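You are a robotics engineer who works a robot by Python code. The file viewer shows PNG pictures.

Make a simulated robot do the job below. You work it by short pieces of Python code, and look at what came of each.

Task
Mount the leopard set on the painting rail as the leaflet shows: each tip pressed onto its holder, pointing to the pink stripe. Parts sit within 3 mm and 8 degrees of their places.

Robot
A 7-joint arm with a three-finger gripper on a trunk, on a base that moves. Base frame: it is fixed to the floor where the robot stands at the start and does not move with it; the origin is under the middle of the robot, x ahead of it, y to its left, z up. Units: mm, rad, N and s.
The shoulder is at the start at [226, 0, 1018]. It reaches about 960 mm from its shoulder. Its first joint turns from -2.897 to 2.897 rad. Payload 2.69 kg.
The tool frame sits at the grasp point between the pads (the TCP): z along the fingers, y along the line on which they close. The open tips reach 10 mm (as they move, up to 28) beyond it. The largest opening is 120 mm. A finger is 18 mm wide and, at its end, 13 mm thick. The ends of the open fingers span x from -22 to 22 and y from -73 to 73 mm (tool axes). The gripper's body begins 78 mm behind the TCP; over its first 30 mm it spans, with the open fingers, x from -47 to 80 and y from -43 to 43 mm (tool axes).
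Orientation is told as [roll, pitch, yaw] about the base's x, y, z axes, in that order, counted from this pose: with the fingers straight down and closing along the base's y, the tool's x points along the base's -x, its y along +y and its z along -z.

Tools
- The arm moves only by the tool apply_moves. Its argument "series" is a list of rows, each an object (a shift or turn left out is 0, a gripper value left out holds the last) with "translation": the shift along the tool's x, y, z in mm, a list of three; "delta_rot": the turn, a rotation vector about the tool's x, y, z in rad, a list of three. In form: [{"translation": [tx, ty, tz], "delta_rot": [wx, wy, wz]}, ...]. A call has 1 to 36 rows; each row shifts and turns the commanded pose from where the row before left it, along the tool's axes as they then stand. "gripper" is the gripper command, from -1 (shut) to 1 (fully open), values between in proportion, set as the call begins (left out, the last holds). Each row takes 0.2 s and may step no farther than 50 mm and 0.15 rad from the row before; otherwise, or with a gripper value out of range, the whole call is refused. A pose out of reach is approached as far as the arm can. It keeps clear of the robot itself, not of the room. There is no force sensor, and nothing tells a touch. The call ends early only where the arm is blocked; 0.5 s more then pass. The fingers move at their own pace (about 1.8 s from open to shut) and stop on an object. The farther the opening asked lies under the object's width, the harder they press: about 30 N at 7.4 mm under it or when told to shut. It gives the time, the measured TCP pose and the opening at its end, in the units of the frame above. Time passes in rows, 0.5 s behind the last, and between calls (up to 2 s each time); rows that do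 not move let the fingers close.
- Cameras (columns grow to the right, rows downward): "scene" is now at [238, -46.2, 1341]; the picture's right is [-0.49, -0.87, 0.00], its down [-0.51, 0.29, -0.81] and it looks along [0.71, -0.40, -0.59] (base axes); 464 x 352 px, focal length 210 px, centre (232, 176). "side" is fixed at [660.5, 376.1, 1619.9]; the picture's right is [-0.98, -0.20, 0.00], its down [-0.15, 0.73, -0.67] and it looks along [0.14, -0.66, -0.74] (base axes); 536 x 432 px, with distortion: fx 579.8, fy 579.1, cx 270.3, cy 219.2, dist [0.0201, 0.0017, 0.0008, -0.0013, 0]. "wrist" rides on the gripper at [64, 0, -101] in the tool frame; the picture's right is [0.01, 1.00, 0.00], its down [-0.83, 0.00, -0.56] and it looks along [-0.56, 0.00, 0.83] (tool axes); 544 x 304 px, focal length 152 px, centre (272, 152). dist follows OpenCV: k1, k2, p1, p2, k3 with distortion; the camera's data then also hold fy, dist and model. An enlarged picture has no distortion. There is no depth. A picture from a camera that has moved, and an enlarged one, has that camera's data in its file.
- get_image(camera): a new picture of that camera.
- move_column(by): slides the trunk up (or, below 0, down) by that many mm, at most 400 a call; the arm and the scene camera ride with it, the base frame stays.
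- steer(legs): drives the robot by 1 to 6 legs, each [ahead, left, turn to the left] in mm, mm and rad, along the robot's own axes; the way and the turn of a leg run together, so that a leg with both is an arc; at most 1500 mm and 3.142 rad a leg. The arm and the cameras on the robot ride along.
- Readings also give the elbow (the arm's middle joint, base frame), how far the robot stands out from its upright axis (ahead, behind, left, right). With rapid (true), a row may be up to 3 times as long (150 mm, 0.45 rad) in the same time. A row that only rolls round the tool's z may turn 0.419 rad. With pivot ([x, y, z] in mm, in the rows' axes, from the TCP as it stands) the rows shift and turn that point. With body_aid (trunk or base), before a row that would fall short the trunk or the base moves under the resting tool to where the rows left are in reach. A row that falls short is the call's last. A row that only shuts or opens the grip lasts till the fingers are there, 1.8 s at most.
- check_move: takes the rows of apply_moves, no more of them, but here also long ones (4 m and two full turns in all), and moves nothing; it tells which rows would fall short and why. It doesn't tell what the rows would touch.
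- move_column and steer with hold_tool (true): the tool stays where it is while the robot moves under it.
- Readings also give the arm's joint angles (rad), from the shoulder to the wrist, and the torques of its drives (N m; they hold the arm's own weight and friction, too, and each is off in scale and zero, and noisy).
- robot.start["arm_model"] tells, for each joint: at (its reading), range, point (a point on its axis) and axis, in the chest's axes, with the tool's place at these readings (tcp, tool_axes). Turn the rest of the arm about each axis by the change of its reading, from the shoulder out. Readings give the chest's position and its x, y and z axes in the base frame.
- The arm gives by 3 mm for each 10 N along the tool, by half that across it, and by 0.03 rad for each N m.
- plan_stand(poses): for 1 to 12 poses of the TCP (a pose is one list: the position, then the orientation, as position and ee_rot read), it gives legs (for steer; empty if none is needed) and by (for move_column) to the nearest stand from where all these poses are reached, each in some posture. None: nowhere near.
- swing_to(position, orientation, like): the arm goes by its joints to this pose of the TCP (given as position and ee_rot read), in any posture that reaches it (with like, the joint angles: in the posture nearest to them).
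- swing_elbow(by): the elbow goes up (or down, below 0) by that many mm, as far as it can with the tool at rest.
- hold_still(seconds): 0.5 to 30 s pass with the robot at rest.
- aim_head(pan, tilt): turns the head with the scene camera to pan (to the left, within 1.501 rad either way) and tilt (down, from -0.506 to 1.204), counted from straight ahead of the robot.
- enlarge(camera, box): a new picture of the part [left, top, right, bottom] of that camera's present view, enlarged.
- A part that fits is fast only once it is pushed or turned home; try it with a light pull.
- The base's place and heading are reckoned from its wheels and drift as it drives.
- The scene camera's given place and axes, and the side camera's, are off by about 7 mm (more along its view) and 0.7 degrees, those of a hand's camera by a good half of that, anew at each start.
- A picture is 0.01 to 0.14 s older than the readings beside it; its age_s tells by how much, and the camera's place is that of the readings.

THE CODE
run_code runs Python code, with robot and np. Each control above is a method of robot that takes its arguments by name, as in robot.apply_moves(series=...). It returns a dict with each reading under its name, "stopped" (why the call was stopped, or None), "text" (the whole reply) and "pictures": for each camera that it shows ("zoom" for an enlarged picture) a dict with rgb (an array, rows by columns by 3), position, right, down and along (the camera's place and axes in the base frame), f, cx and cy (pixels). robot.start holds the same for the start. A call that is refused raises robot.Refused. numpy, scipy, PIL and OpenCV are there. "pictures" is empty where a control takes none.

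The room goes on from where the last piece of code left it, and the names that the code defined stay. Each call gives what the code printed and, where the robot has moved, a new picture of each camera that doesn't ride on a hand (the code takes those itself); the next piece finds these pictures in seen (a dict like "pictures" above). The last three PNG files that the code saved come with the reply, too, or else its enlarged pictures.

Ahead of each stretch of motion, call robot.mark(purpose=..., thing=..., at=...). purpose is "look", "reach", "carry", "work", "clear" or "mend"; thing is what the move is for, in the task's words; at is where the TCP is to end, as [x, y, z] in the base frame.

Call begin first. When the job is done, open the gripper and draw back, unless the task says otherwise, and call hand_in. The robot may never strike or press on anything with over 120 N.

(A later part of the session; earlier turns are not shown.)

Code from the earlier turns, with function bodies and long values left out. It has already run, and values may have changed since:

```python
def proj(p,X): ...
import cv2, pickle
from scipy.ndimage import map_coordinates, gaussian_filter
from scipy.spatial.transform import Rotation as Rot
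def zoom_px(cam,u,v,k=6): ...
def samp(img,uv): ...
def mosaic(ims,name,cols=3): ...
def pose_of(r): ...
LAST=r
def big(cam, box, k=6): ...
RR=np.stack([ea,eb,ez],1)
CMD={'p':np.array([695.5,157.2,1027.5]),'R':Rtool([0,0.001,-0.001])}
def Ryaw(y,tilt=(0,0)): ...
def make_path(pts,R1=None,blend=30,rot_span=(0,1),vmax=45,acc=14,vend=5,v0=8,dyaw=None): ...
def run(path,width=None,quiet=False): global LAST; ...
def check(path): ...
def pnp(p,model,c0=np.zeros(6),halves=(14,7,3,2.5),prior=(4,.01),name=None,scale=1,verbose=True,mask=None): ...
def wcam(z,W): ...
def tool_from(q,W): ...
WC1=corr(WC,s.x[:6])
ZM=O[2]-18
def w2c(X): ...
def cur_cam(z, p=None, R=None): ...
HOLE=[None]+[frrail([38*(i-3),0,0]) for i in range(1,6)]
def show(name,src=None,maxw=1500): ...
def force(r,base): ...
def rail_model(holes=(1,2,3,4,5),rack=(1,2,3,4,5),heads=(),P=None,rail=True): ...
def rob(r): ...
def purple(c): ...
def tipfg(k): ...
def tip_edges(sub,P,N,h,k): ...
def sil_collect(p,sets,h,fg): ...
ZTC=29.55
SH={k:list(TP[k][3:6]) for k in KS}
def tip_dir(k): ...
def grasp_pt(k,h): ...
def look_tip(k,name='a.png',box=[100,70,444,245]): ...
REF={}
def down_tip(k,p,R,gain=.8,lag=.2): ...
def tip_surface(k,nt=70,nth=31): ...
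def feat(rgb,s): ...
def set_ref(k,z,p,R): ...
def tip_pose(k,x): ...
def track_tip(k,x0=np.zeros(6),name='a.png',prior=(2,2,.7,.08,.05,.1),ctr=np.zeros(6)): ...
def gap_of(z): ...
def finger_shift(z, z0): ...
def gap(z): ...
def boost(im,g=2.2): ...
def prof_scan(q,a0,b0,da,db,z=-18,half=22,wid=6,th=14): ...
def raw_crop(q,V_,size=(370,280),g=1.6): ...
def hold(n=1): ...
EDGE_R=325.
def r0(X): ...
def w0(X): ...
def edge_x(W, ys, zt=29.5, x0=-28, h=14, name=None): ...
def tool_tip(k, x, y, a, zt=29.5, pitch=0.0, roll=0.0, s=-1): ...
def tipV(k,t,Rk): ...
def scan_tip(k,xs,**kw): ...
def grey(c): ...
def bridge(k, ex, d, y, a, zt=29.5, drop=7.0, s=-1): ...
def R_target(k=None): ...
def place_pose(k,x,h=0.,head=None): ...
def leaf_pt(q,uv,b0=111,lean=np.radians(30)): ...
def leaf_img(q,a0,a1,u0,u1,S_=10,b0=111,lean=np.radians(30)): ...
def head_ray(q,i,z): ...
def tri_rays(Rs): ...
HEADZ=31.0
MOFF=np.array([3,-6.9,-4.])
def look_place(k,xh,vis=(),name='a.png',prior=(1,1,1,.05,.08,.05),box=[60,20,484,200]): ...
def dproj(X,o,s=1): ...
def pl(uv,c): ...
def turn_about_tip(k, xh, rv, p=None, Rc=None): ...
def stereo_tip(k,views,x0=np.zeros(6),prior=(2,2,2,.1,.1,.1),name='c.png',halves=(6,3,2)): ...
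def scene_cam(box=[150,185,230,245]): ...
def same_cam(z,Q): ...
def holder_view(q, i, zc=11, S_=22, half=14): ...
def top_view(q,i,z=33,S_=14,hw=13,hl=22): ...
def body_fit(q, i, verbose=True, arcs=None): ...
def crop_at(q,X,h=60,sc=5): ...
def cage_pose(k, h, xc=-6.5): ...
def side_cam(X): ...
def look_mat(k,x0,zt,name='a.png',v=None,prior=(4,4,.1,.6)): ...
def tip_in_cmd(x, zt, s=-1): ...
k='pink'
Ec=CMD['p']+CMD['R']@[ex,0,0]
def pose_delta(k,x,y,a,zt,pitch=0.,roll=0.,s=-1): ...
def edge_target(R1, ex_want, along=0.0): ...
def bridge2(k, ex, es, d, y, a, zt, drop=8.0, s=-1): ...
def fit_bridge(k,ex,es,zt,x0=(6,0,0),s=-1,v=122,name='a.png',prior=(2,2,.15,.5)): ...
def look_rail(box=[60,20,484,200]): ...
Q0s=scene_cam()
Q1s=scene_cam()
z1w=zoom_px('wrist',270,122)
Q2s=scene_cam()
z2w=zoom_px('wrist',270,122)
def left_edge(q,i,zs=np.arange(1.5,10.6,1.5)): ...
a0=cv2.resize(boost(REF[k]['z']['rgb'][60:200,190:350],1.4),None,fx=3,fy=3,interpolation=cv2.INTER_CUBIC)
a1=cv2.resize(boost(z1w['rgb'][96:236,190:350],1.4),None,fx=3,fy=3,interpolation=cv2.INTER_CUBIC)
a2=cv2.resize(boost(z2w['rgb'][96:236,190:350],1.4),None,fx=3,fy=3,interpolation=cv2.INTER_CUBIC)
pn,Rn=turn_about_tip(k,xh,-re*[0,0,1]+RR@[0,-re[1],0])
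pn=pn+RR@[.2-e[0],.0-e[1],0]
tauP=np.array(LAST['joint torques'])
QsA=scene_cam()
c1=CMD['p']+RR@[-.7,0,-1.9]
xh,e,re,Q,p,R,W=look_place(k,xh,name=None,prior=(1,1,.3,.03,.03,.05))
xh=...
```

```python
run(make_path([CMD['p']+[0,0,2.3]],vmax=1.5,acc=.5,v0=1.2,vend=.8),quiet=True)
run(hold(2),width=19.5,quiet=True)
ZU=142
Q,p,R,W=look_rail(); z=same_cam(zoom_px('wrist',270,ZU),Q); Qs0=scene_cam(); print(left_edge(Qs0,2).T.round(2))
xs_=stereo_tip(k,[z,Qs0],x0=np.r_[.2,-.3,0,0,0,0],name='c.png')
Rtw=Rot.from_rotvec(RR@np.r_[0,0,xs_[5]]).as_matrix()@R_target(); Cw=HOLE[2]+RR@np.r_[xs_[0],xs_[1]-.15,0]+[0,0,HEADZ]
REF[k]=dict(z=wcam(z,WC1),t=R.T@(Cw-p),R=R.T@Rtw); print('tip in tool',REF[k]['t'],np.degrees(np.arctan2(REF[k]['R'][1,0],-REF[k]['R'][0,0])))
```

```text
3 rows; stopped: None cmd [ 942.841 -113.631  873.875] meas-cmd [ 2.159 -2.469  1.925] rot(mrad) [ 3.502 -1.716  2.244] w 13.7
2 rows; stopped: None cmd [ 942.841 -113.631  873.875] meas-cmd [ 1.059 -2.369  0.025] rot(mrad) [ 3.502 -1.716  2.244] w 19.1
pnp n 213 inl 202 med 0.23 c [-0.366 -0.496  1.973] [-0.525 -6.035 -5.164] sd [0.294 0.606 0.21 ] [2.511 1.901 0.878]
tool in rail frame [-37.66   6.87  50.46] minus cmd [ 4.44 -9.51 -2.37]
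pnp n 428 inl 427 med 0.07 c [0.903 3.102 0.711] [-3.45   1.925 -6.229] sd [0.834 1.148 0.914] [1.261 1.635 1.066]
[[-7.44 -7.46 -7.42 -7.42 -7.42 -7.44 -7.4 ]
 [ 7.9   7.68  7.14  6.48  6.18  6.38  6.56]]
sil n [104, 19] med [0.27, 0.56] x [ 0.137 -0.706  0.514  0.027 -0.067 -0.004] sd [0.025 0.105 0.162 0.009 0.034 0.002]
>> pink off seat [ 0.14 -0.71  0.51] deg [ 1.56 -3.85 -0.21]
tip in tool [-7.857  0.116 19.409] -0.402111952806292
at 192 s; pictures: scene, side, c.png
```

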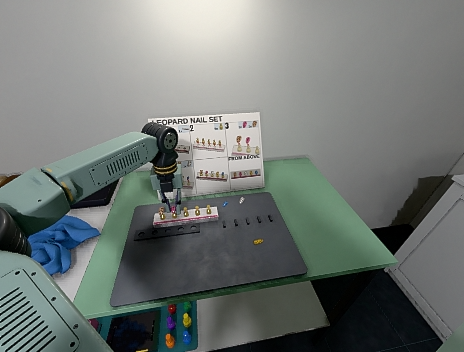

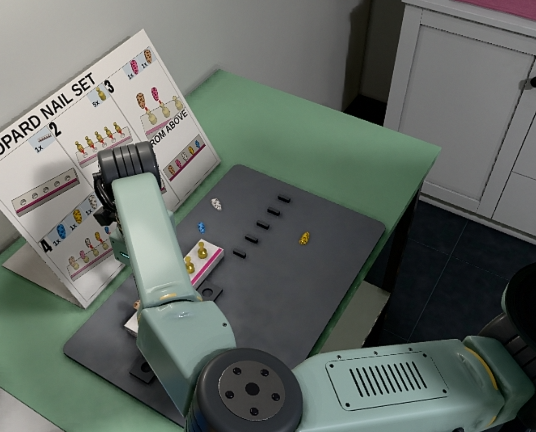

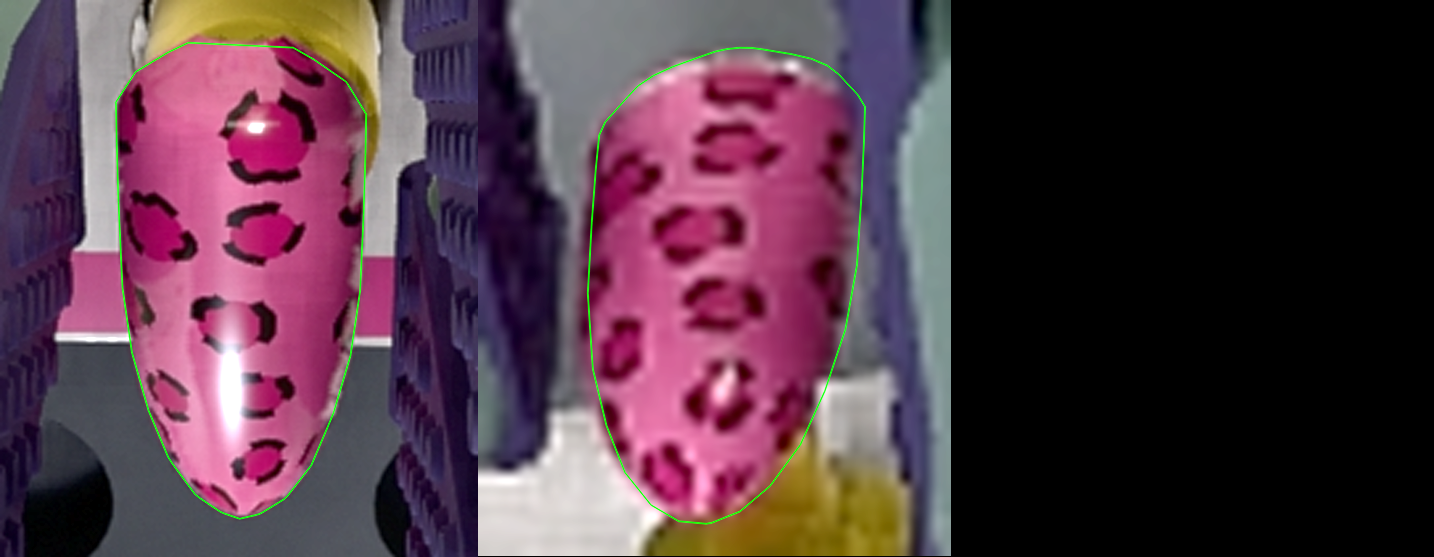

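```python
run(make_path([CMD['p']+RR@[-.6,0,0]],vmax=1,acc=.5,v0=.6,vend=.6),quiet=True)
x0_,e0,re0,Q,p,R,W=look_place(k,np.zeros(6),name=None,prior=(1,1.5,.3,.03,.03,.05)); Qs0=scene_cam()
run(hold(1),width=11.3,quiet=True)
x1_,e1,re1,Q,p,R,W=look_place(k,x0_*[1,0,1,1,1,1]+[0,-.35,0,0,0,0],name='a.png',prior=(1,1.5,.3,.03,.03,.05)); Qs1=scene_cam()
run(hold(1),width=19.5,quiet=True)
x2_,e2,re2,Q,p,R,W=look_place(k,x0_,name=None,prior=(1,1.5,.3,.03,.03,.05)); Qs2=scene_cam()
print('pinched - open',(e1-e0).round(2),np.degrees(re1-re0).round(2),'| after - before',(e2-e0).round(2),np.degrees(re2-re0).round(2))
for q in (Qs0,Qs1,Qs2): print(left_edge(q,2)[:,0].round(2),left_edge(q,3)[:,0].mean().round(2))
mosaic([crop_at(q,HOLE[2]+[0,0,16],h=42,sc=6) for q in (Qs0,Qs1,Qs2)],'c.png',3)
```

```text
2 rows; stopped: None cmd [ 943.041 -113.066  873.875] meas-cmd [ 0.959 -2.934  0.225] rot(mrad) [ 3.502 -1.716  2.244] w 19.1
pnp n 212 inl 208 med 0.22 c [-0.379 -0.497  1.901] [-0.491 -6.211 -5.132] sd [0.295 0.611 0.21 ] [2.534 1.91  0.878]
tool [ 947.38 -123.14  871.62] minus cmd [  4.34 -10.08  -2.26] minus meas [ 3.38 -7.14 -2.48]
in hand: shift [ 0.034  0.046 -0.073] turn deg [-0.209  0.188 -0.015] centre [-7.823  0.162 19.336] corr 1.0 sil 111
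>> tip minus seat (a,b,z) [ 0.15 -0.72  0.19] rot err deg [ 0.2 -0.2 -0.2]
pnp n 429 inl 427 med 0.08 c [0.811 3.077 0.592] [-3.463  1.708 -6.176] sd [0.833 1.15  0.915] [1.263 1.634 1.066]
1 rows; stopped: None cmd [ 943.041 -113.066  873.875] meas-cmd [ 0.959 -2.934  0.225] rot(mrad) [ 3.502 -1.716  2.244] w 13.8
pnp n 212 inl 208 med 0.2 c [-0.345 -0.645  1.924] [ 0.21  -5.969 -5.332] sd [0.299 0.654 0.216] [2.723 1.935 0.918]
tool [ 947.4  -123.21  871.67] minus cmd [  4.35 -10.14  -2.2 ] minus meas [ 3.4  -7.21 -2.43]
in hand: shift [ 0.058 -0.179 -0.114] turn deg [-0.395  0.203 -0.023] centre [-7.799 -0.063 19.295] corr 0.97 sil 53
>> tip minus seat (a,b,z) [-0.03 -0.67  0.29] rot err deg [ 0.19 -0.36 -0.2 ]
pnp n 430 inl 429 med 0.08 c [0.895 3.11  0.691] [-3.456  1.883 -6.242] sd [0.825 1.15  0.908] [1.262 1.618 1.067]
1 rows; stopped: None cmd [ 943.041 -113.066  873.875] meas-cmd [ 0.959 -2.934  0.225] rot(mrad) [ 3.502 -1.716  2.244] w 18.9
pnp n 212 inl 207 med 0.23 c [-0.425 -0.506  1.968] [-0.545 -6.396 -5.082] sd [0.29  0.627 0.207] [2.614 1.881 0.893]
tool [ 947.35 -123.16  871.67] minus cmd [  4.31 -10.09  -2.2 ] minus meas [ 3.35 -7.16 -2.43]
in hand: shift [ 0.108 -0.033 -0.127] turn deg [-0.274  0.248 -0.024] centre [-7.749  0.083 19.282] corr 1.0 sil 114
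>> tip minus seat (a,b,z) [ 0.09 -0.67  0.3 ] rot err deg [ 0.27 -0.27 -0.19]
pnp n 429 inl 427 med 0.08 c [0.781 3.091 0.601] [-3.484  1.686 -6.168] sd [0.836 1.152 0.918] [1.266 1.64  1.069]
pinched - open [-0.18  0.05  0.1 ] [-0.01 -0.15 -0.01] | after - before [-0.05  0.06  0.11] [ 0.07 -0.06  0.01]
[-7.44 -7.46 -7.4  -7.48 -7.44 -7.42 -7.38] -7.88
[-7.5  -7.58 -7.6  -7.74 -7.84 -7.82 -7.6 ] -7.86
[-7.44 -7.5  -7.48 -7.54 -7.52 -7.54 -7.42] -7.88
at 194 s; pictures: scene, side, a.png, c.png
```

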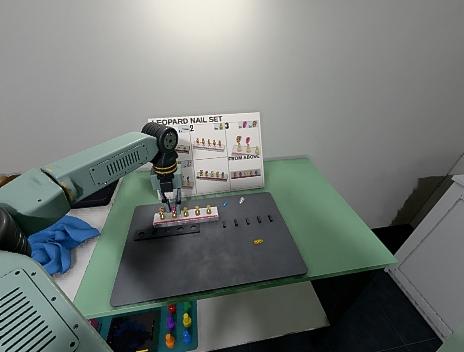

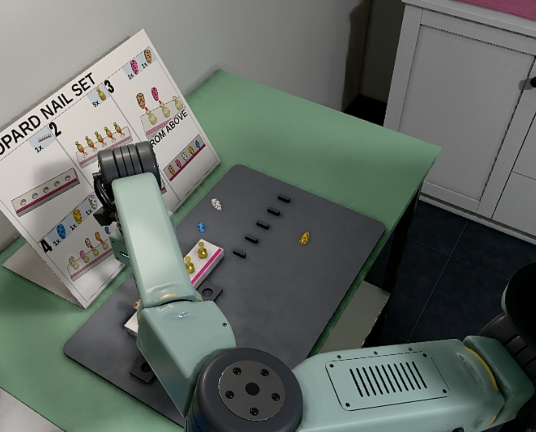

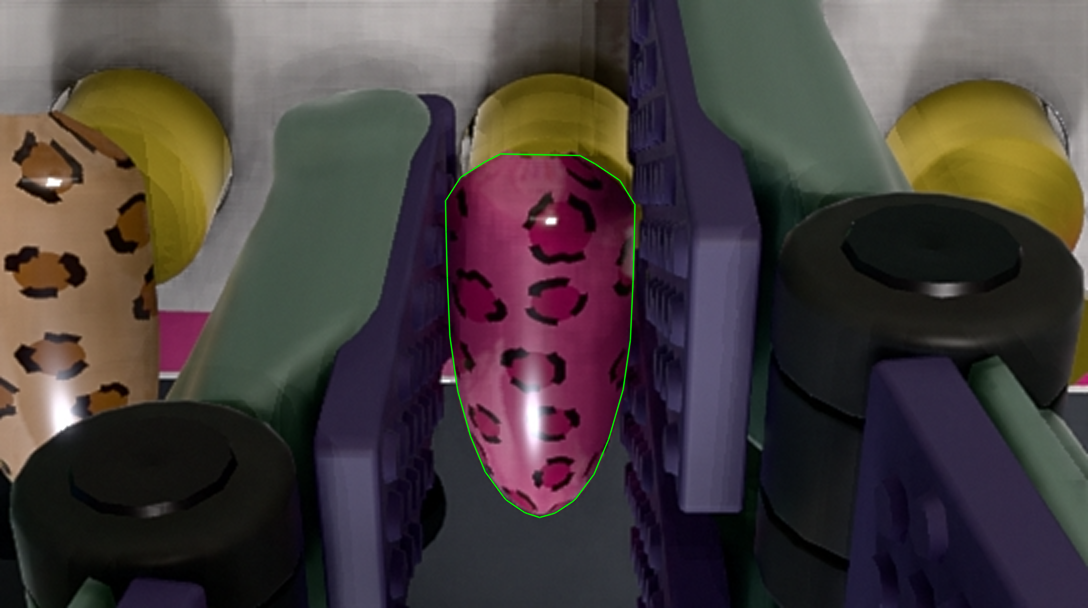

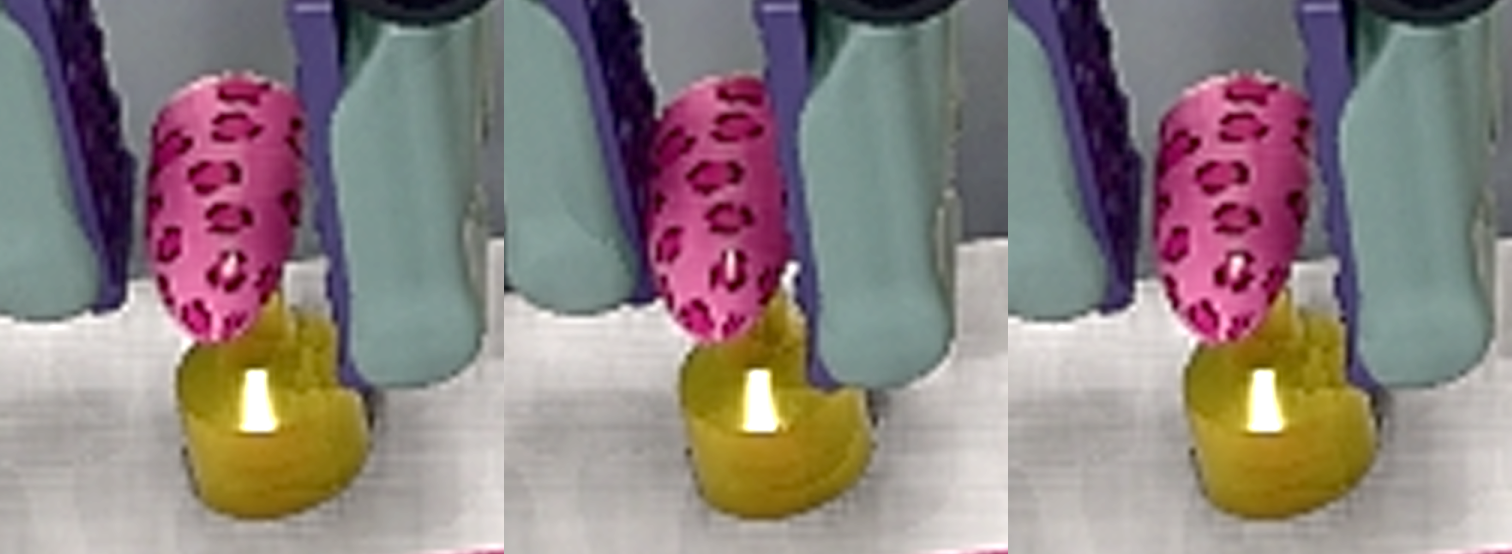

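```python
P0_=CMD['p'].copy()
run(make_path([P0_+RR@[-3.9,0,0]],vmax=1.4,acc=.5,v0=1.2,vend=.5),quiet=True)
x3_,e3,re3,Q,p,R,W=look_place(k,x0_+[0,2.5,0,0,0,0],name='a.png',prior=(1,2,.3,.05,.03,.05)); Qs3=scene_cam(); zN=same_cam(zoom_px('wrist',270,128),Q)
run(make_path([P0_+RR@[.3,0,0]],vmax=1.6,acc=.5,v0=.8,vend=.8),quiet=True)
x4_,e4,re4,Q,p,R,W=look_place(k,x0_,name=None,prior=(1,2,.3,.05,.03,.05)); Qs4=scene_cam()
print('leaned - before',(e3-e2).round(2),np.degrees(re3-re2).round(2),'| after - before',(e4-e2).round(2),np.degrees(re4-re2).round(2))
for q in (Qs2,Qs3,Qs4): print(left_edge(q,2)[:,0].round(2),left_edge(q,3)[:,0].mean().round(2))
mosaic([crop_at(q,HOLE[2]+[0,0,16],h=42,sc=6) for q in (Qs2,Qs3,Qs4)],'c.png',3)
```

```text
4 rows; stopped: None cmd [ 944.338 -109.388  873.875] meas-cmd [ 0.562 -2.412 -0.675] rot(mrad) [ 3.502 -1.716  2.244] w 18.9
pnp n 216 inl 211 med 0.27 c [-0.699 -0.152  2.279] [-2.13  -5.642 -4.421] sd [0.298 0.635 0.235] [2.657 1.964 0.908]
tool [ 947.88 -118.81  871.09] minus cmd [ 3.55 -9.42 -2.78] minus meas [ 2.98 -7.01 -2.11]
in hand: shift [ 0.425  2.616 -0.296] turn deg [-1.826  0.268 -0.114] centre [-7.432  2.732 19.113] corr 0.98 sil 85
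>> tip minus seat (a,b,z) [-1.5  -1.29 -0.15] rot err deg [ 0.29 -1.92 -0.07]
pnp n 429 inl 429 med 0.08 c [1.005 3.027 0.498] [-3.442  1.904 -6.263] sd [0.831 1.147 0.914] [1.258 1.632 1.064]
4 rows; stopped: None cmd [ 942.941 -113.349  873.875] meas-cmd [ 0.659 -1.051  0.825] rot(mrad) [ 3.502 -1.716  2.244] w 18.9
pnp n 217 inl 207 med 0.23 c [-1.454 -1.338  1.009] [-0.925 -6.184 -4.75 ] sd [0.298 0.563 0.208] [2.328 1.925 0.818]
tool [ 945.89 -122.45  871.32] minus cmd [ 2.95 -9.1  -2.56] minus meas [ 2.29 -8.05 -3.38]
in hand: shift [ 1.57   0.051 -0.193] turn deg [-0.151  0.062 -0.084] centre [-6.287  0.167 19.216] corr 0.99 sil 106
>> tip minus seat (a,b,z) [ 0.   -0.82  0.02] rot err deg [ 0.08 -0.17 -0.11]
pnp n 427 inl 427 med 0.07 c [0.891 2.982 0.677] [-3.387  1.845 -6.236] sd [0.83  1.146 0.913] [1.259 1.63  1.063]
leaned - before [-1.59 -0.62 -0.45] [ 0.02 -1.65  0.12] | after - before [-0.09 -0.15 -0.28] [-0.19  0.1   0.08]
[-7.44 -7.5  -7.48 -7.54 -7.52 -7.54 -7.42] -7.88
[-7.82 -8.06 -8.5  -8.64 -8.68 -8.54 -8.36] -7.85
[-7.48 -7.56 -7.52 -7.48 -7.5  -7.56 -7.44] -7.89
at 196 s; pictures: scene, side, a.png, c.png
```

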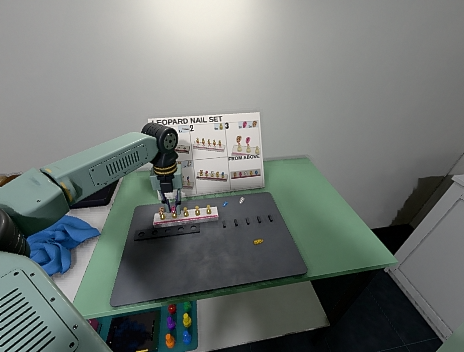

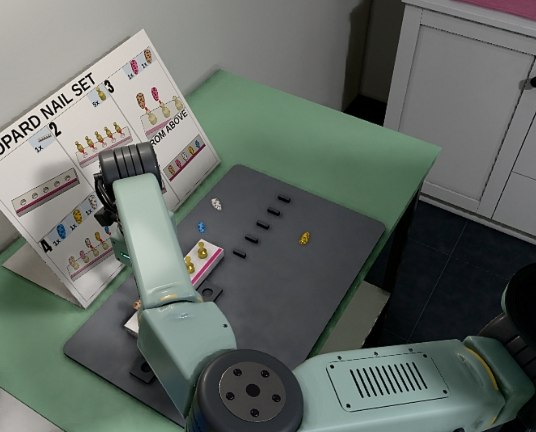

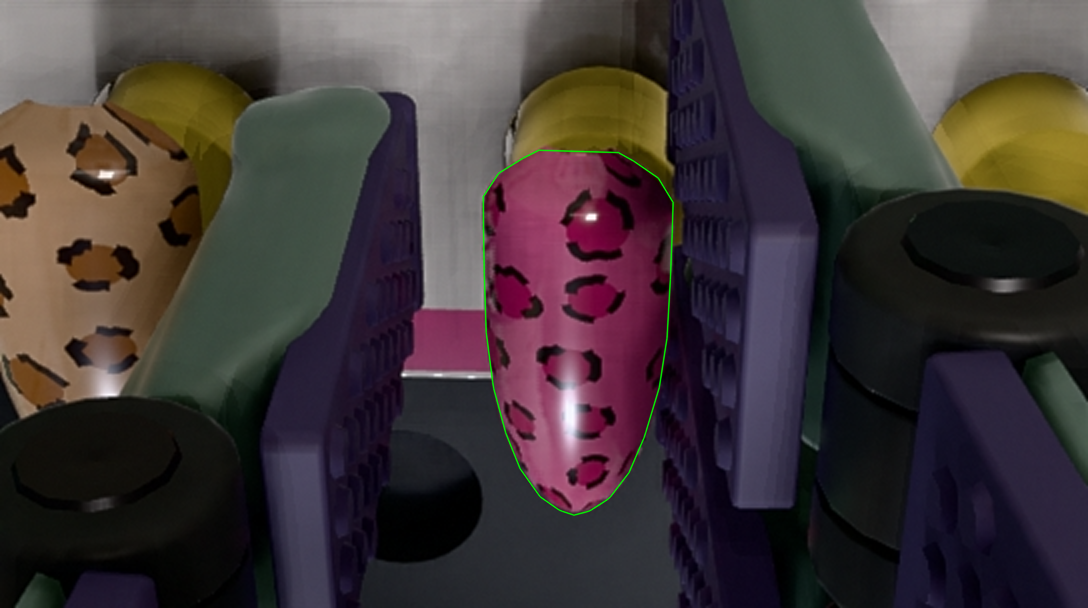

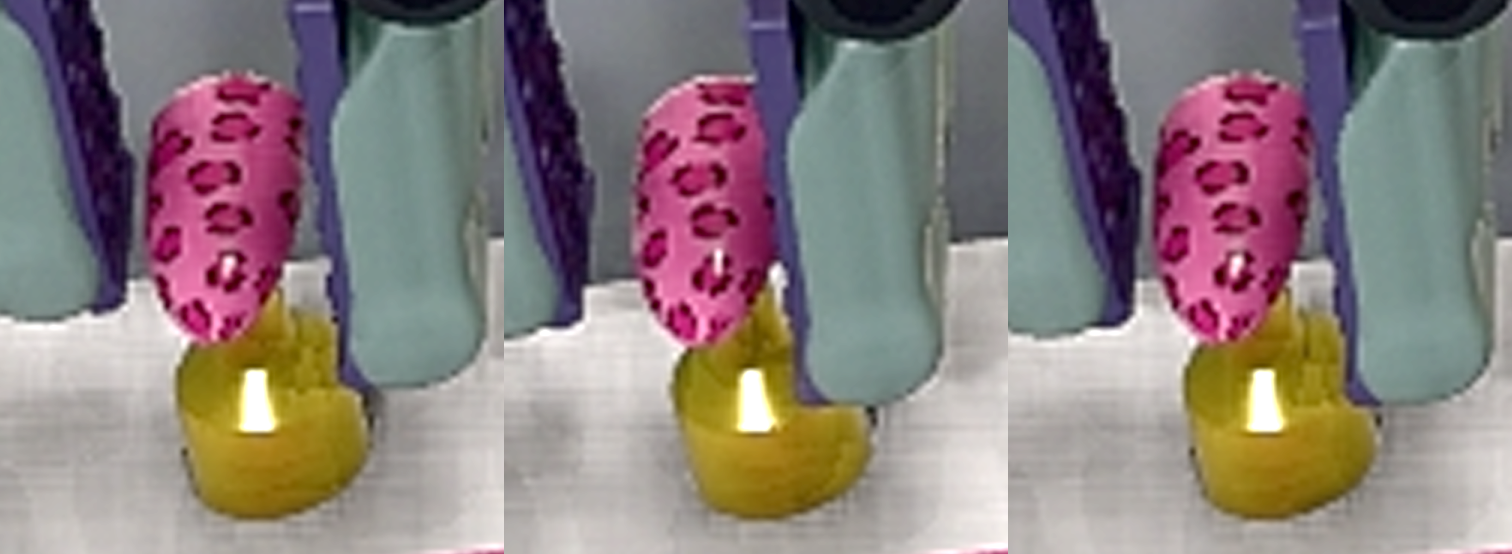

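```python
OFF=np.array([3.7,-9.4,-2.6])
k='tan'; tg=w2c(HOLE[1]+RR@[-.2,6.5,0]+[0,0,HEADZ+24.3]); up=CMD['p']+[0,0,21]; ov=np.r_[tg[:2],up[2]]
robot.mark(purpose='work',thing='tan tip',at=[float(v) for v in tg])
run(make_path([up,ov,tg+[0,0,8]],blend=[5,4],vmax=16,acc=4,v0=4,vend=2.5),width=23.5,quiet=True)
Q,p,R,W=look_rail(); Cw=HOLE[1]+RR@[-.22,.05,0]+[0,0,HEADZ]; tt=R.T@(Cw-p); print('tan in tool',tt)
run(make_path([CMD['p']+CMD['R']@[0,.6*tt[1],tt[2]-24.3]],vmax=3,acc=1.2,v0=2,vend=1),quiet=True)
ZU=134
Q,p,R,W=look_rail(); z=same_cam(zoom_px('wrist',270,ZU),Q); Qs0=scene_cam(); print(left_edge(Qs0,1).T.round(2))
Rtw=Rot.from_rotvec([0,0,-.009]).as_matrix()@R_target(); REF[k]=dict(z=wcam(z,WC1),t=R.T@(Cw-p),R=R.T@Rtw); print('tan in tool',REF[k]['t'])
x0_,e0,re0,Q,p,R,W=look_place(k,np.zeros(6),name='a.png',prior=(1,1.5,.3,.03,.03,.05))
```

```text
8 rows; stopped: None cmd [956.044 -77.277 886.939] meas-cmd [ 0.856 -1.423  0.661] rot(mrad) [0.371 1.478 3.241] w 23.1
pnp n 202 inl 201 med 0.19 c [-0.268  0.204 -0.23 ] [-7.35  -4.956 -4.546] sd [0.351 0.401 0.396] [1.658 2.402 0.705]
tool in rail frame [-77.13   6.71  61.86] minus cmd [ 4.2  -8.59 -4.04]
tan in tool [-6.848  1.08  30.809]
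4 rows; stopped: None cmd [955.861 -77.816 880.422] meas-cmd [-0.361 -1.484 -1.322] rot(mrad) [0.371 1.478 3.241] w 23.1
pnp n 201 inl 196 med 0.2 c [-0.222  0.606  1.484] [-7.622 -4.355 -4.465] sd [0.328 0.413 0.402] [1.736 2.374 0.748]
tool in rail frame [-76.44   5.45  55.1 ] minus cmd [ 2.97 -8.28 -4.28]
pnp n 433 inl 433 med 0.08 c [0.893 2.941 0.717] [-3.286  1.874 -6.294] sd [0.829 1.144 0.908] [1.253 1.625 1.063]
[[-7.4  -7.4  -7.3  -7.28 -7.28 -7.4  -7.32]
 [ 7.76  7.82  7.84  7.84  7.62  7.2   6.76]]
tan in tool [-5.531  0.342 24.068]
pnp n 201 inl 196 med 0.2 c [-0.207  0.616  1.469] [-7.661 -4.248 -4.459] sd [0.33  0.42  0.408] [1.765 2.391 0.754]
tool [958.83 -86.1  876.13] minus cmd [ 2.97 -8.28 -4.29] minus meas [ 3.33 -6.8  -2.97]
in hand: shift [ 0.044 -0.04  -0.058] turn deg [0.515 0.141 0.061] centre [-5.487  0.301 24.01 ] corr 1.0 sil 147
>> tip minus seat (a,b,z) [-0.26  0.09  0.05] rot err deg [ 0.13  0.51 -0.57]
at 199 s; pictures: scene, side, a.png
```

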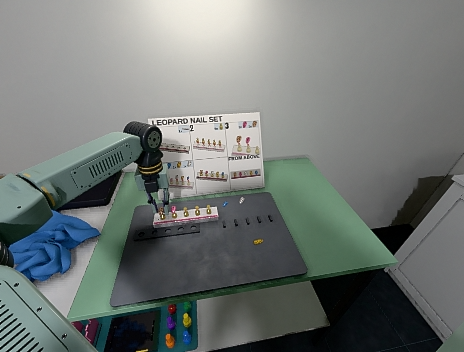

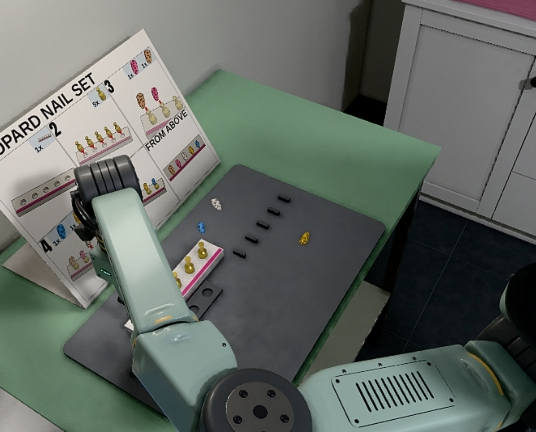

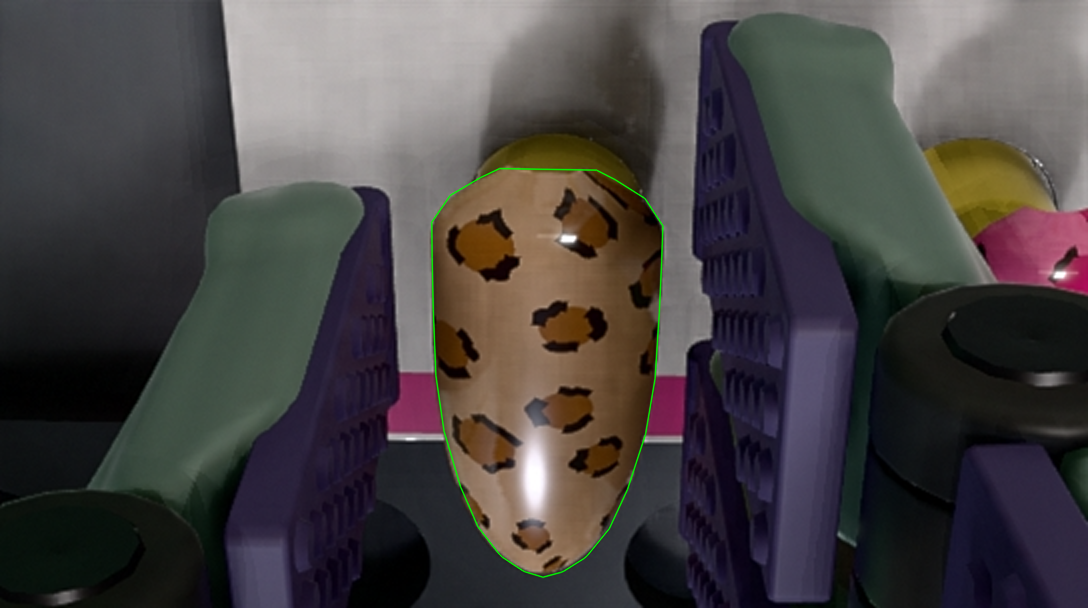

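```python
P0_=CMD['p'].copy()
run(make_path([P0_+RR@[-3.7,0,0]],vmax=1.4,acc=.5,v0=1.2,vend=.5),quiet=True)
x3_,e3,re3,Q,p,R,W=look_place(k,x0_+[0,2.5,0,0,0,0],name='a.png',prior=(1,2,.3,.05,.03,.05)); Qs3=scene_cam()
print('leaned - before',(e3-e0).round(2),np.degrees(re3-re0).round(2))
run(make_path([P0_+RR@[.2,0,0]],vmax=1.6,acc=.5,v0=.8,vend=.8),quiet=True)
x4_,e4,re4,Q,p,R,W=look_place(k,x0_,name=None,prior=(1,2,.3,.05,.03,.05)); Qs4=scene_cam()
print('after - before',(e4-e0).round(2),np.degrees(re4-re0).round(2))
for q in (Qs0,Qs3,Qs4): print(left_edge(q,1)[:,0].round(2),left_edge(q,3)[:,0].mean().round(2))
mosaic([crop_at(q,HOLE[1]+[0,0,16],h=42,sc=6) for q in (Qs0,Qs3,Qs4)],'c.png',3)
```

```text
4 rows; stopped: None cmd [957.091 -74.327 880.422] meas-cmd [ 0.309 -2.473 -0.222] rot(mrad) [0.371 1.478 3.241] w 23.1
pnp n 200 inl 197 med 0.2 c [-0.561  0.582  1.001] [-7.529 -4.119 -4.748] sd [0.333 0.399 0.413] [1.682 2.418 0.729]
tool [960.37 -83.6  876.77] minus cmd [ 3.28 -9.27 -3.65] minus meas [ 2.97 -6.8  -3.43]
in hand: shift [-0.277  2.347  0.102] turn deg [-0.134  0.318  0.037] centre [-5.808  2.689 24.17 ] corr 0.98 sil 113
>> tip minus seat (a,b,z) [-0.75  0.4   0.52] rot err deg [ 0.3  -0.13 -0.57]
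pnp n 435 inl 435 med 0.07 c [0.931 2.929 0.848] [-3.137  2.018 -6.22 ] sd [0.817 1.144 0.897] [1.254 1.6   1.063]
leaned - before [-0.48  0.31  0.47] [ 0.17 -0.64  0.  ]
4 rows; stopped: None cmd [955.794 -78.005 880.422] meas-cmd [-0.394 -1.795  0.278] rot(mrad) [0.371 1.478 3.241] w 23.1
pnp n 200 inl 199 med 0.21 c [0.02 0.43 0.27] [-7.379 -5.114 -4.399] sd [0.328 0.405 0.394] [1.692 2.362 0.741]
tool [959.05 -86.76 876.49] minus cmd [ 3.25 -8.75 -3.94] minus meas [ 3.65 -6.96 -4.21]
in hand: shift [-0.28  -0.552  0.091] turn deg [ 0.518  0.223 -0.175] centre [-5.811 -0.211 24.159] corr 0.99 sil 145
>> tip minus seat (a,b,z) [-0.24  0.21  0.25] rot err deg [ 0.26  0.55 -0.34]
pnp n 434 inl 434 med 0.07 c [0.962 3.093 0.735] [-3.321  1.958 -6.346] sd [0.823 1.142 0.905] [1.251 1.615 1.063]
after - before [0.03 0.11 0.2 ] [0.12 0.03 0.24]
[-7.4  -7.4  -7.3  -7.28 -7.28 -7.4  -7.32] -7.83
[-7.44 -7.48 -7.48 -7.42 -7.48 -7.54 -7.62] -7.84
[-7.36 -7.36 -7.32 -7.32 -7.28 -7.38 -7.32] -7.83
at 201 s; pictures: scene, side, a.png, c.png
```

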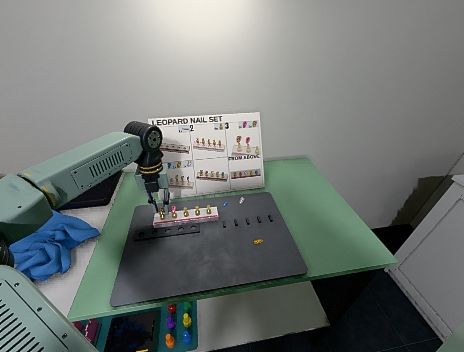

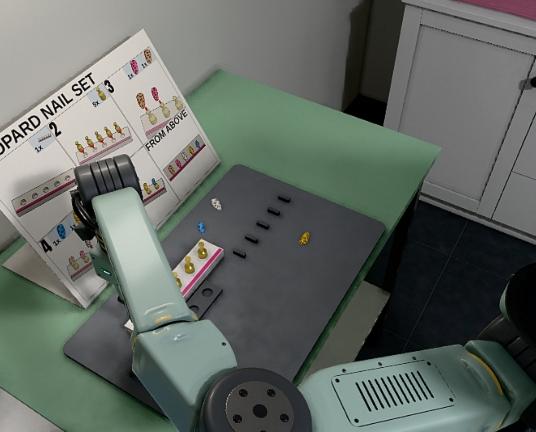

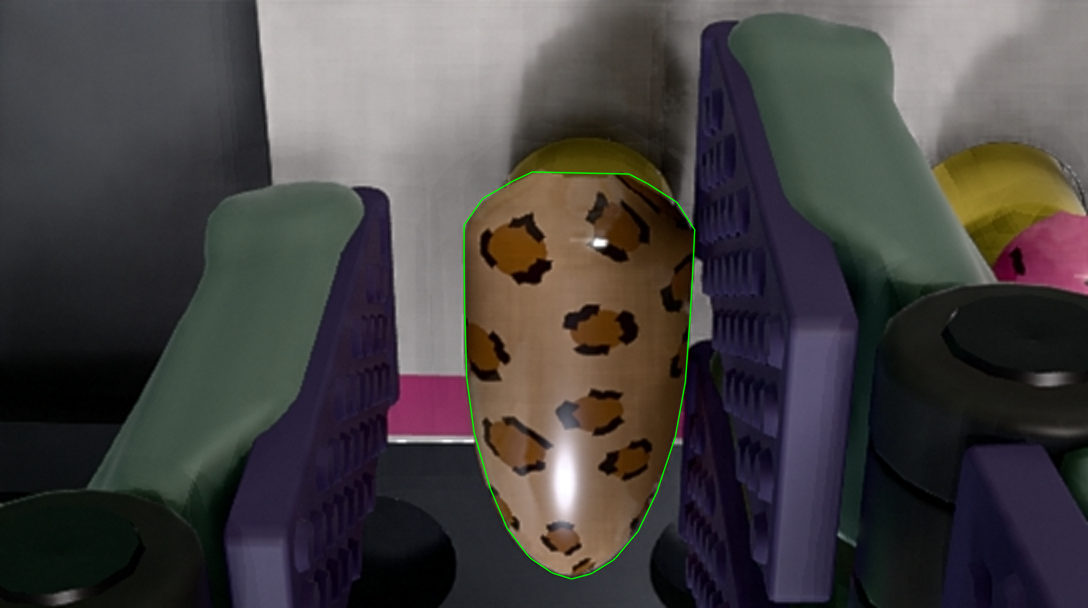

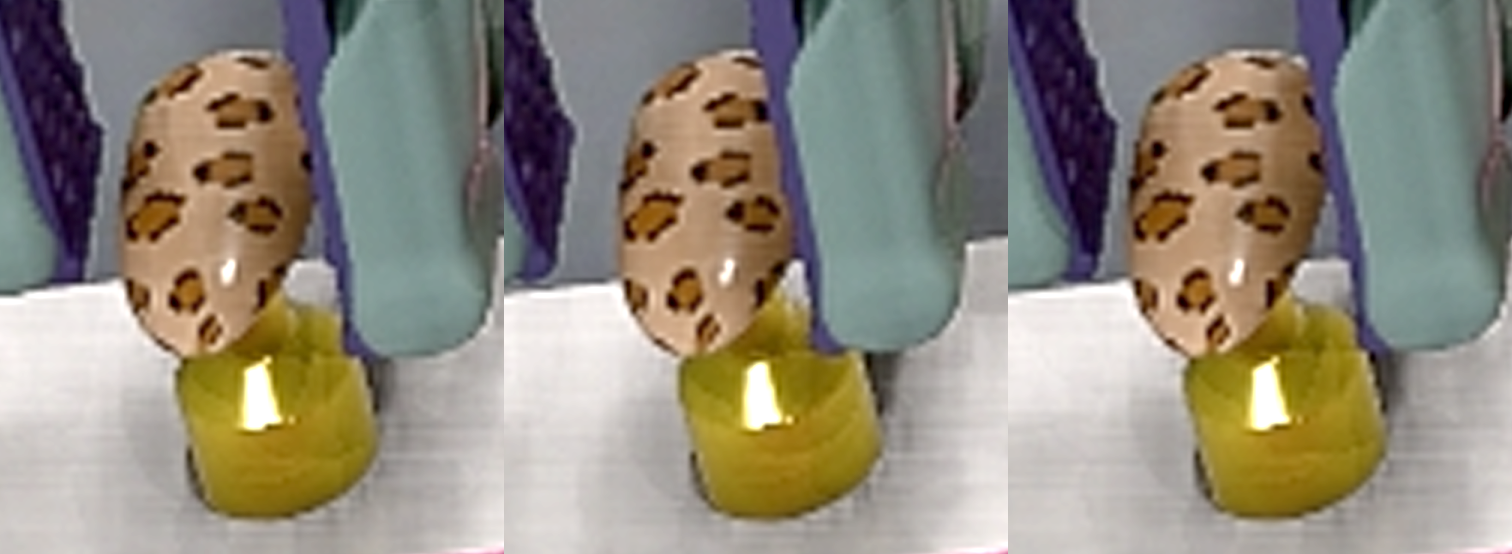

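```python
OFF=np.array([4,-8.6,-3.4])
k='white'; pw,yw=cage_pose(k,8,-6.5); tg=w2c(pw); print(np.degrees(yw),r0(pw))
up=CMD['p']+[0,0,24]; via=w2c(w0([110,45,80])); via2=tg+[0,0,25]
path=make_path([up,via,via2,tg],Ryaw(yw),blend=[9,50,25],vmax=45,acc=9,v0=5,vend=5,rot_span=(.1,.9))
print(check(path)); print(np.array([r0(a+OFF) for a,b in path]).round(0).T)
robot.mark(purpose='reach',thing='white tip',at=[float(v) for v in tg-[0,0,9]])
run(path)
ZU=132; xm,z=look_mat(k,[-6.5,0,0],ZTC+8,prior=(4,4,.1,.5))
W=big('wrist',[0,0,544,245]); pm,Rm=pose_of(LAST); q,c=pnp(cur_cam(W,pm+MOFF,Rm),rail_model(holes=(),heads=()),prior=(2,.005),name='b.png'); show('b.png'); p,R=tool_from(q,WC1); print(p-CMD['p'],'above mat',p[2]-ZTC-ZM)
```

```text
129.27147404135331 [205.952  64.713  19.55 ]
every row is in reach
[[-76. -76. -59. -30.   6.  47.  87. 126. 161. 188. 203. 206. 206.]
 [  7.   7.  11.  16.  24.  32.  40.  48.  56.  61.  64.  65.  65.]
 [ 61.  73.  80.  80.  80.  80.  79.  72.  61.  51.  36.  24.  20.]]
13 rows; stopped: None cmd [ 916.064 -363.196  843.989] meas-cmd [ 2.836 -2.804  0.711] rot(mrad) [ 0.775  0.631 -4.213] w 23.1
  q [-0.01, 1.758, 1.656, 1.281, 1.367, 1.545, -0.374] tau [-0.54, 25.58, -8.41, -0.6, -0.01, -0.1, -0.05] chest [321.6, -1.2, 1017.8]
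sil n [155] med [0.63] x [-6.668 -0.698 -0.011 37.216] sd [0.123 0.027 0.003 0.263]
pnp n 135 inl 119 med 0.13 c [-2.596  2.419 -1.048] [-1.988  2.589 -3.474] sd [0.426 0.41  0.829] [1.67  3.189 1.228]
[ 3.157 -7.351 -4.339] above mat 7.061237661750852
at 204 s; pictures: scene, side, a.png, b.png
```

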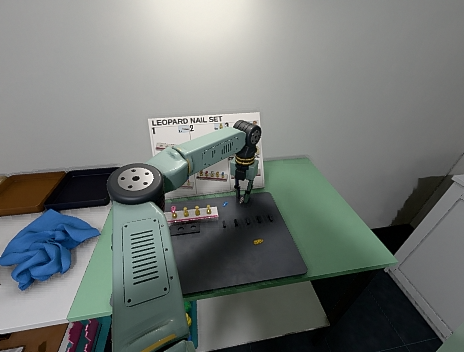

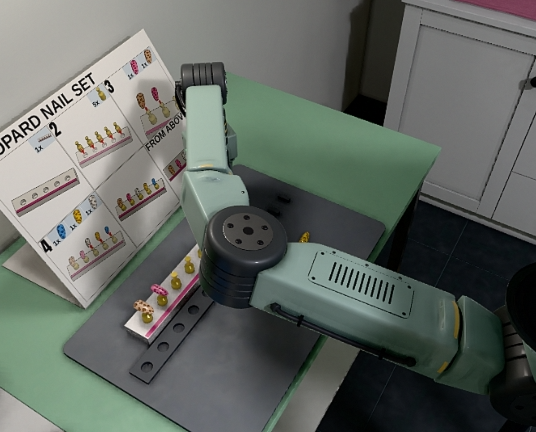

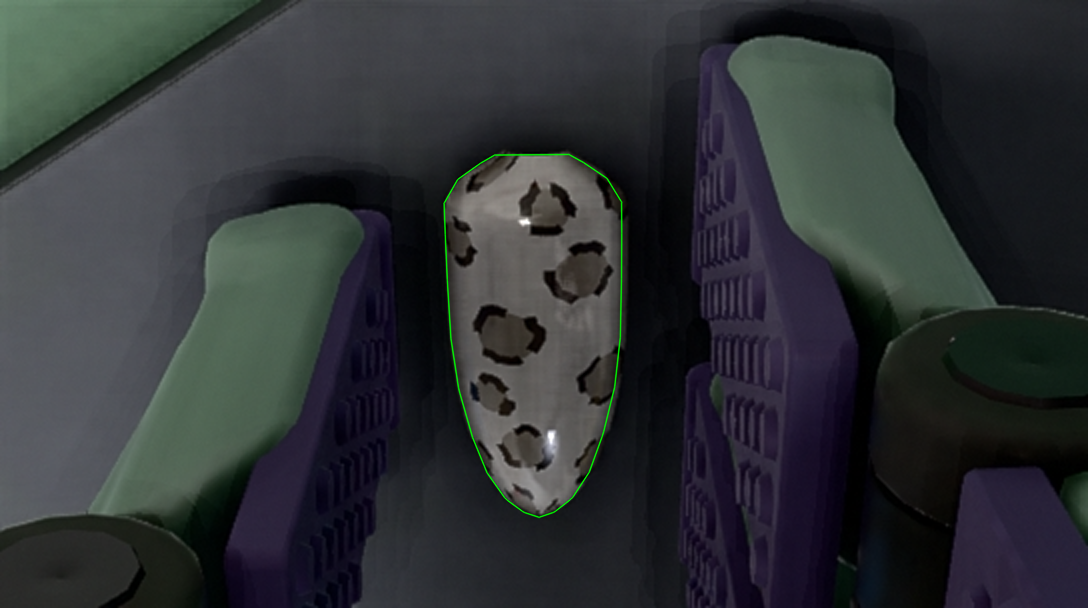

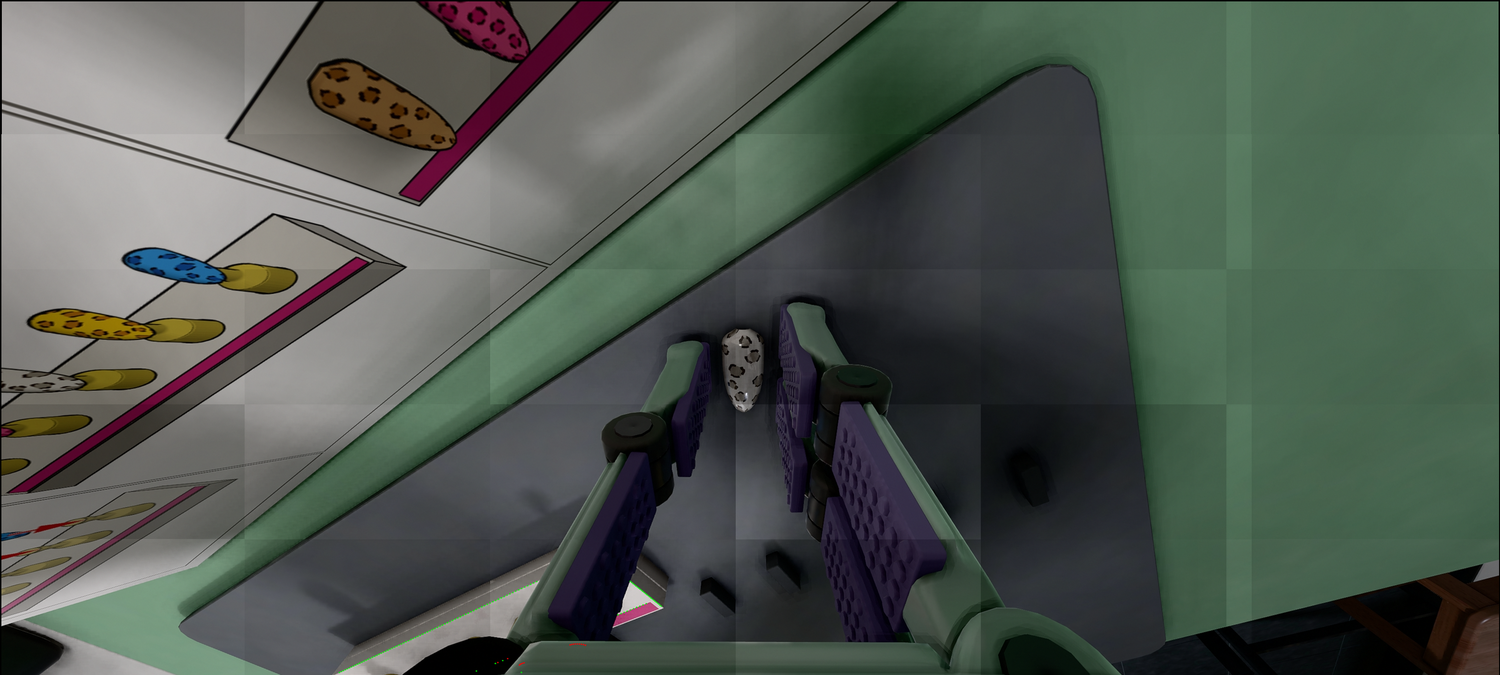

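```python
SH['white'][1]=15.0; L=SH[k][0]
print('edge a from the pink run',r0(Ec+[4,-8.4,0])[0])
run(make_path([CMD['p']+CMD['R']@[0,-.4,9.7]],vmax=3.5,acc=1.2,v0=2.2,vend=1),quiet=True)
xm,z=look_mat(k,[-6.5,0,0],ZTC,prior=(4,4,.2,.2),name='a.png')
t,Rk=tool_tip(k,xm[0],xm[1],xm[2],29.5); REF[k]=dict(z=z,t=t,R=Rk)
if abs(xm[1])<3 and abs(xm[0]+6.5)<2.5:
    run(hold(1),width=9.8,quiet=True)
    xa,za=scan_tip(k,[pose_delta(k,t[0],0,0,29.5)],prior=(3,1,.4,.03,.03,.1)); xc=tip_pose(k,xa)[0][0]
    OFF=np.array([3.6,-8,-3.4]); R1=Ryaw(np.radians(230.5))
    tg=w2c(w0([EDGE_R+(xc+L/2-9.5)*.94,45,0])); tg[2]=CMD['p'][2]-.5
    first=CMD['p']+(tg-CMD['p'])*.02; first[2]=tg[2]
    path=make_path([first,tg],R1,blend=1,vmax=14,acc=2.5,v0=2,vend=2,rot_span=(0,.78)); print(check(path))
```

```text
edge a from the pink run 325.4501305473672
5 rows; stopped: None cmd [ 916.373 -362.943  834.289] meas-cmd [ 1.227 -2.557  1.411] rot(mrad) [-1.407  0.144 -4.213] w 23.0
sil n [132] med [0.38] x [-6.367 -1.026 -0.005 29.904] sd [0.078 0.02  0.003 0.147]
1 rows; stopped: None cmd [ 916.373 -362.943  834.289] meas-cmd [ 2.627 -1.557 -0.589] rot(mrad) [-0.775 -0.631 -4.213] w 11.4
in hand: shift [ 0.46   1.008 -0.504] turn deg [-0.27  -0.264  0.268] centre [-5.907 -0.019 28.996] corr 0.85 sil 59
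every row is in reach
at 206 s; pictures: scene, side, a.png
```

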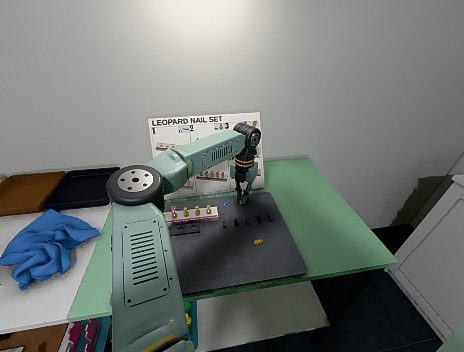

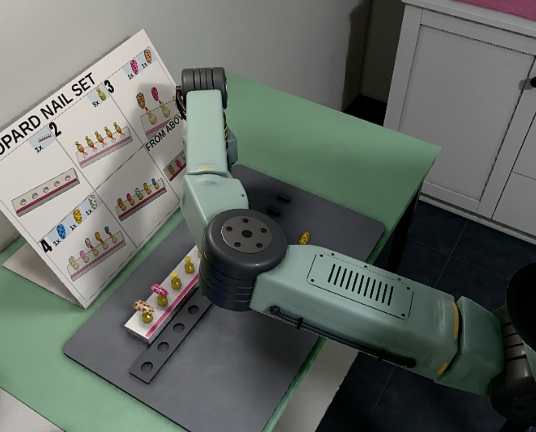

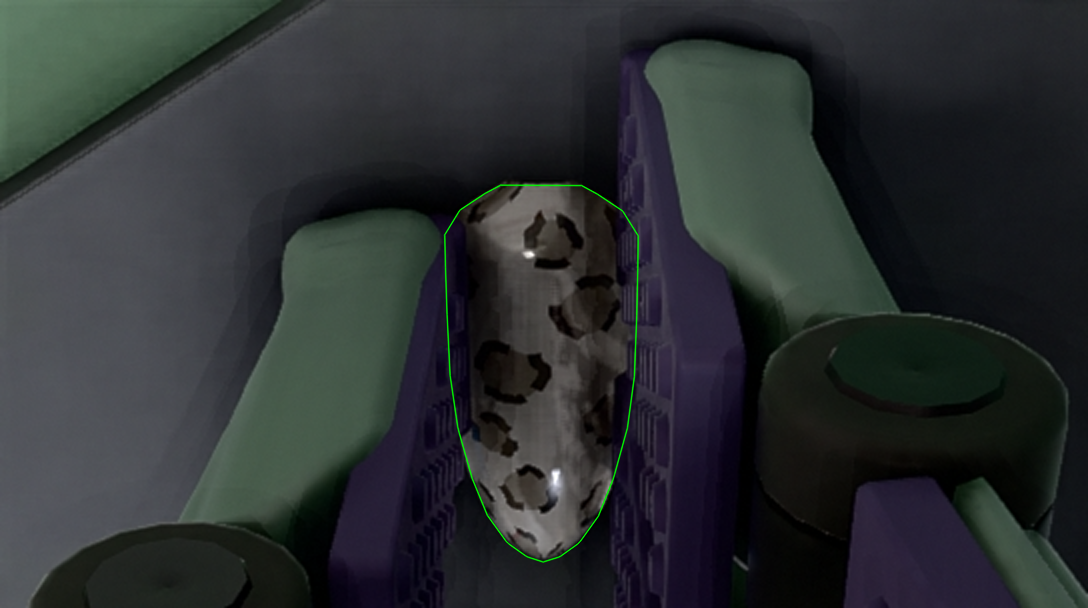

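```python
robot.mark(purpose='carry',thing='white tip',at=[float(v) for v in tg])
run(path)
xb,zb=scan_tip(k,[xa+[d,0,0,0,0,0] for d in(-4,0,4,8,12)],prior=(5,1,.6,.04,.06,.1))
W=big('wrist',[100,0,544,245]); ex,es=edge_x(W,np.arange(22,44,1.),x0=(1,.36),zt=30,name='b.png')
t,Rk=tip_pose(k,xb); print('rear on mat',(t+Rk@[-.5*L,0,0])[0]-ex)
```

```text
20 rows; stopped: None cmd [ 857.667 -470.841  833.789] meas-cmd [ 0.933 -1.759  2.011] rot(mrad) [ 4.498 -2.402  3.204] w 10.6
  q [0.267, 1.801, 1.784, 1.133, 1.272, 1.485, -2.25] tau [0.14, 24.93, -7.11, -1.89, -0.07, -0.18, 0.04] chest [321.4, -1.2, 1017.8]
in hand: shift [ 1.623  1.077 -0.286] turn deg [ 0.527  0.12  -0.127] centre [-4.744  0.051 29.214] corr 0.75 sil 60
edge x at y=0 -1.26 slant deg 24.33 n 19 res 0.5
rear on mat 13.497819569900685
at 210 s; pictures: scene, side, a.png, b.png
```

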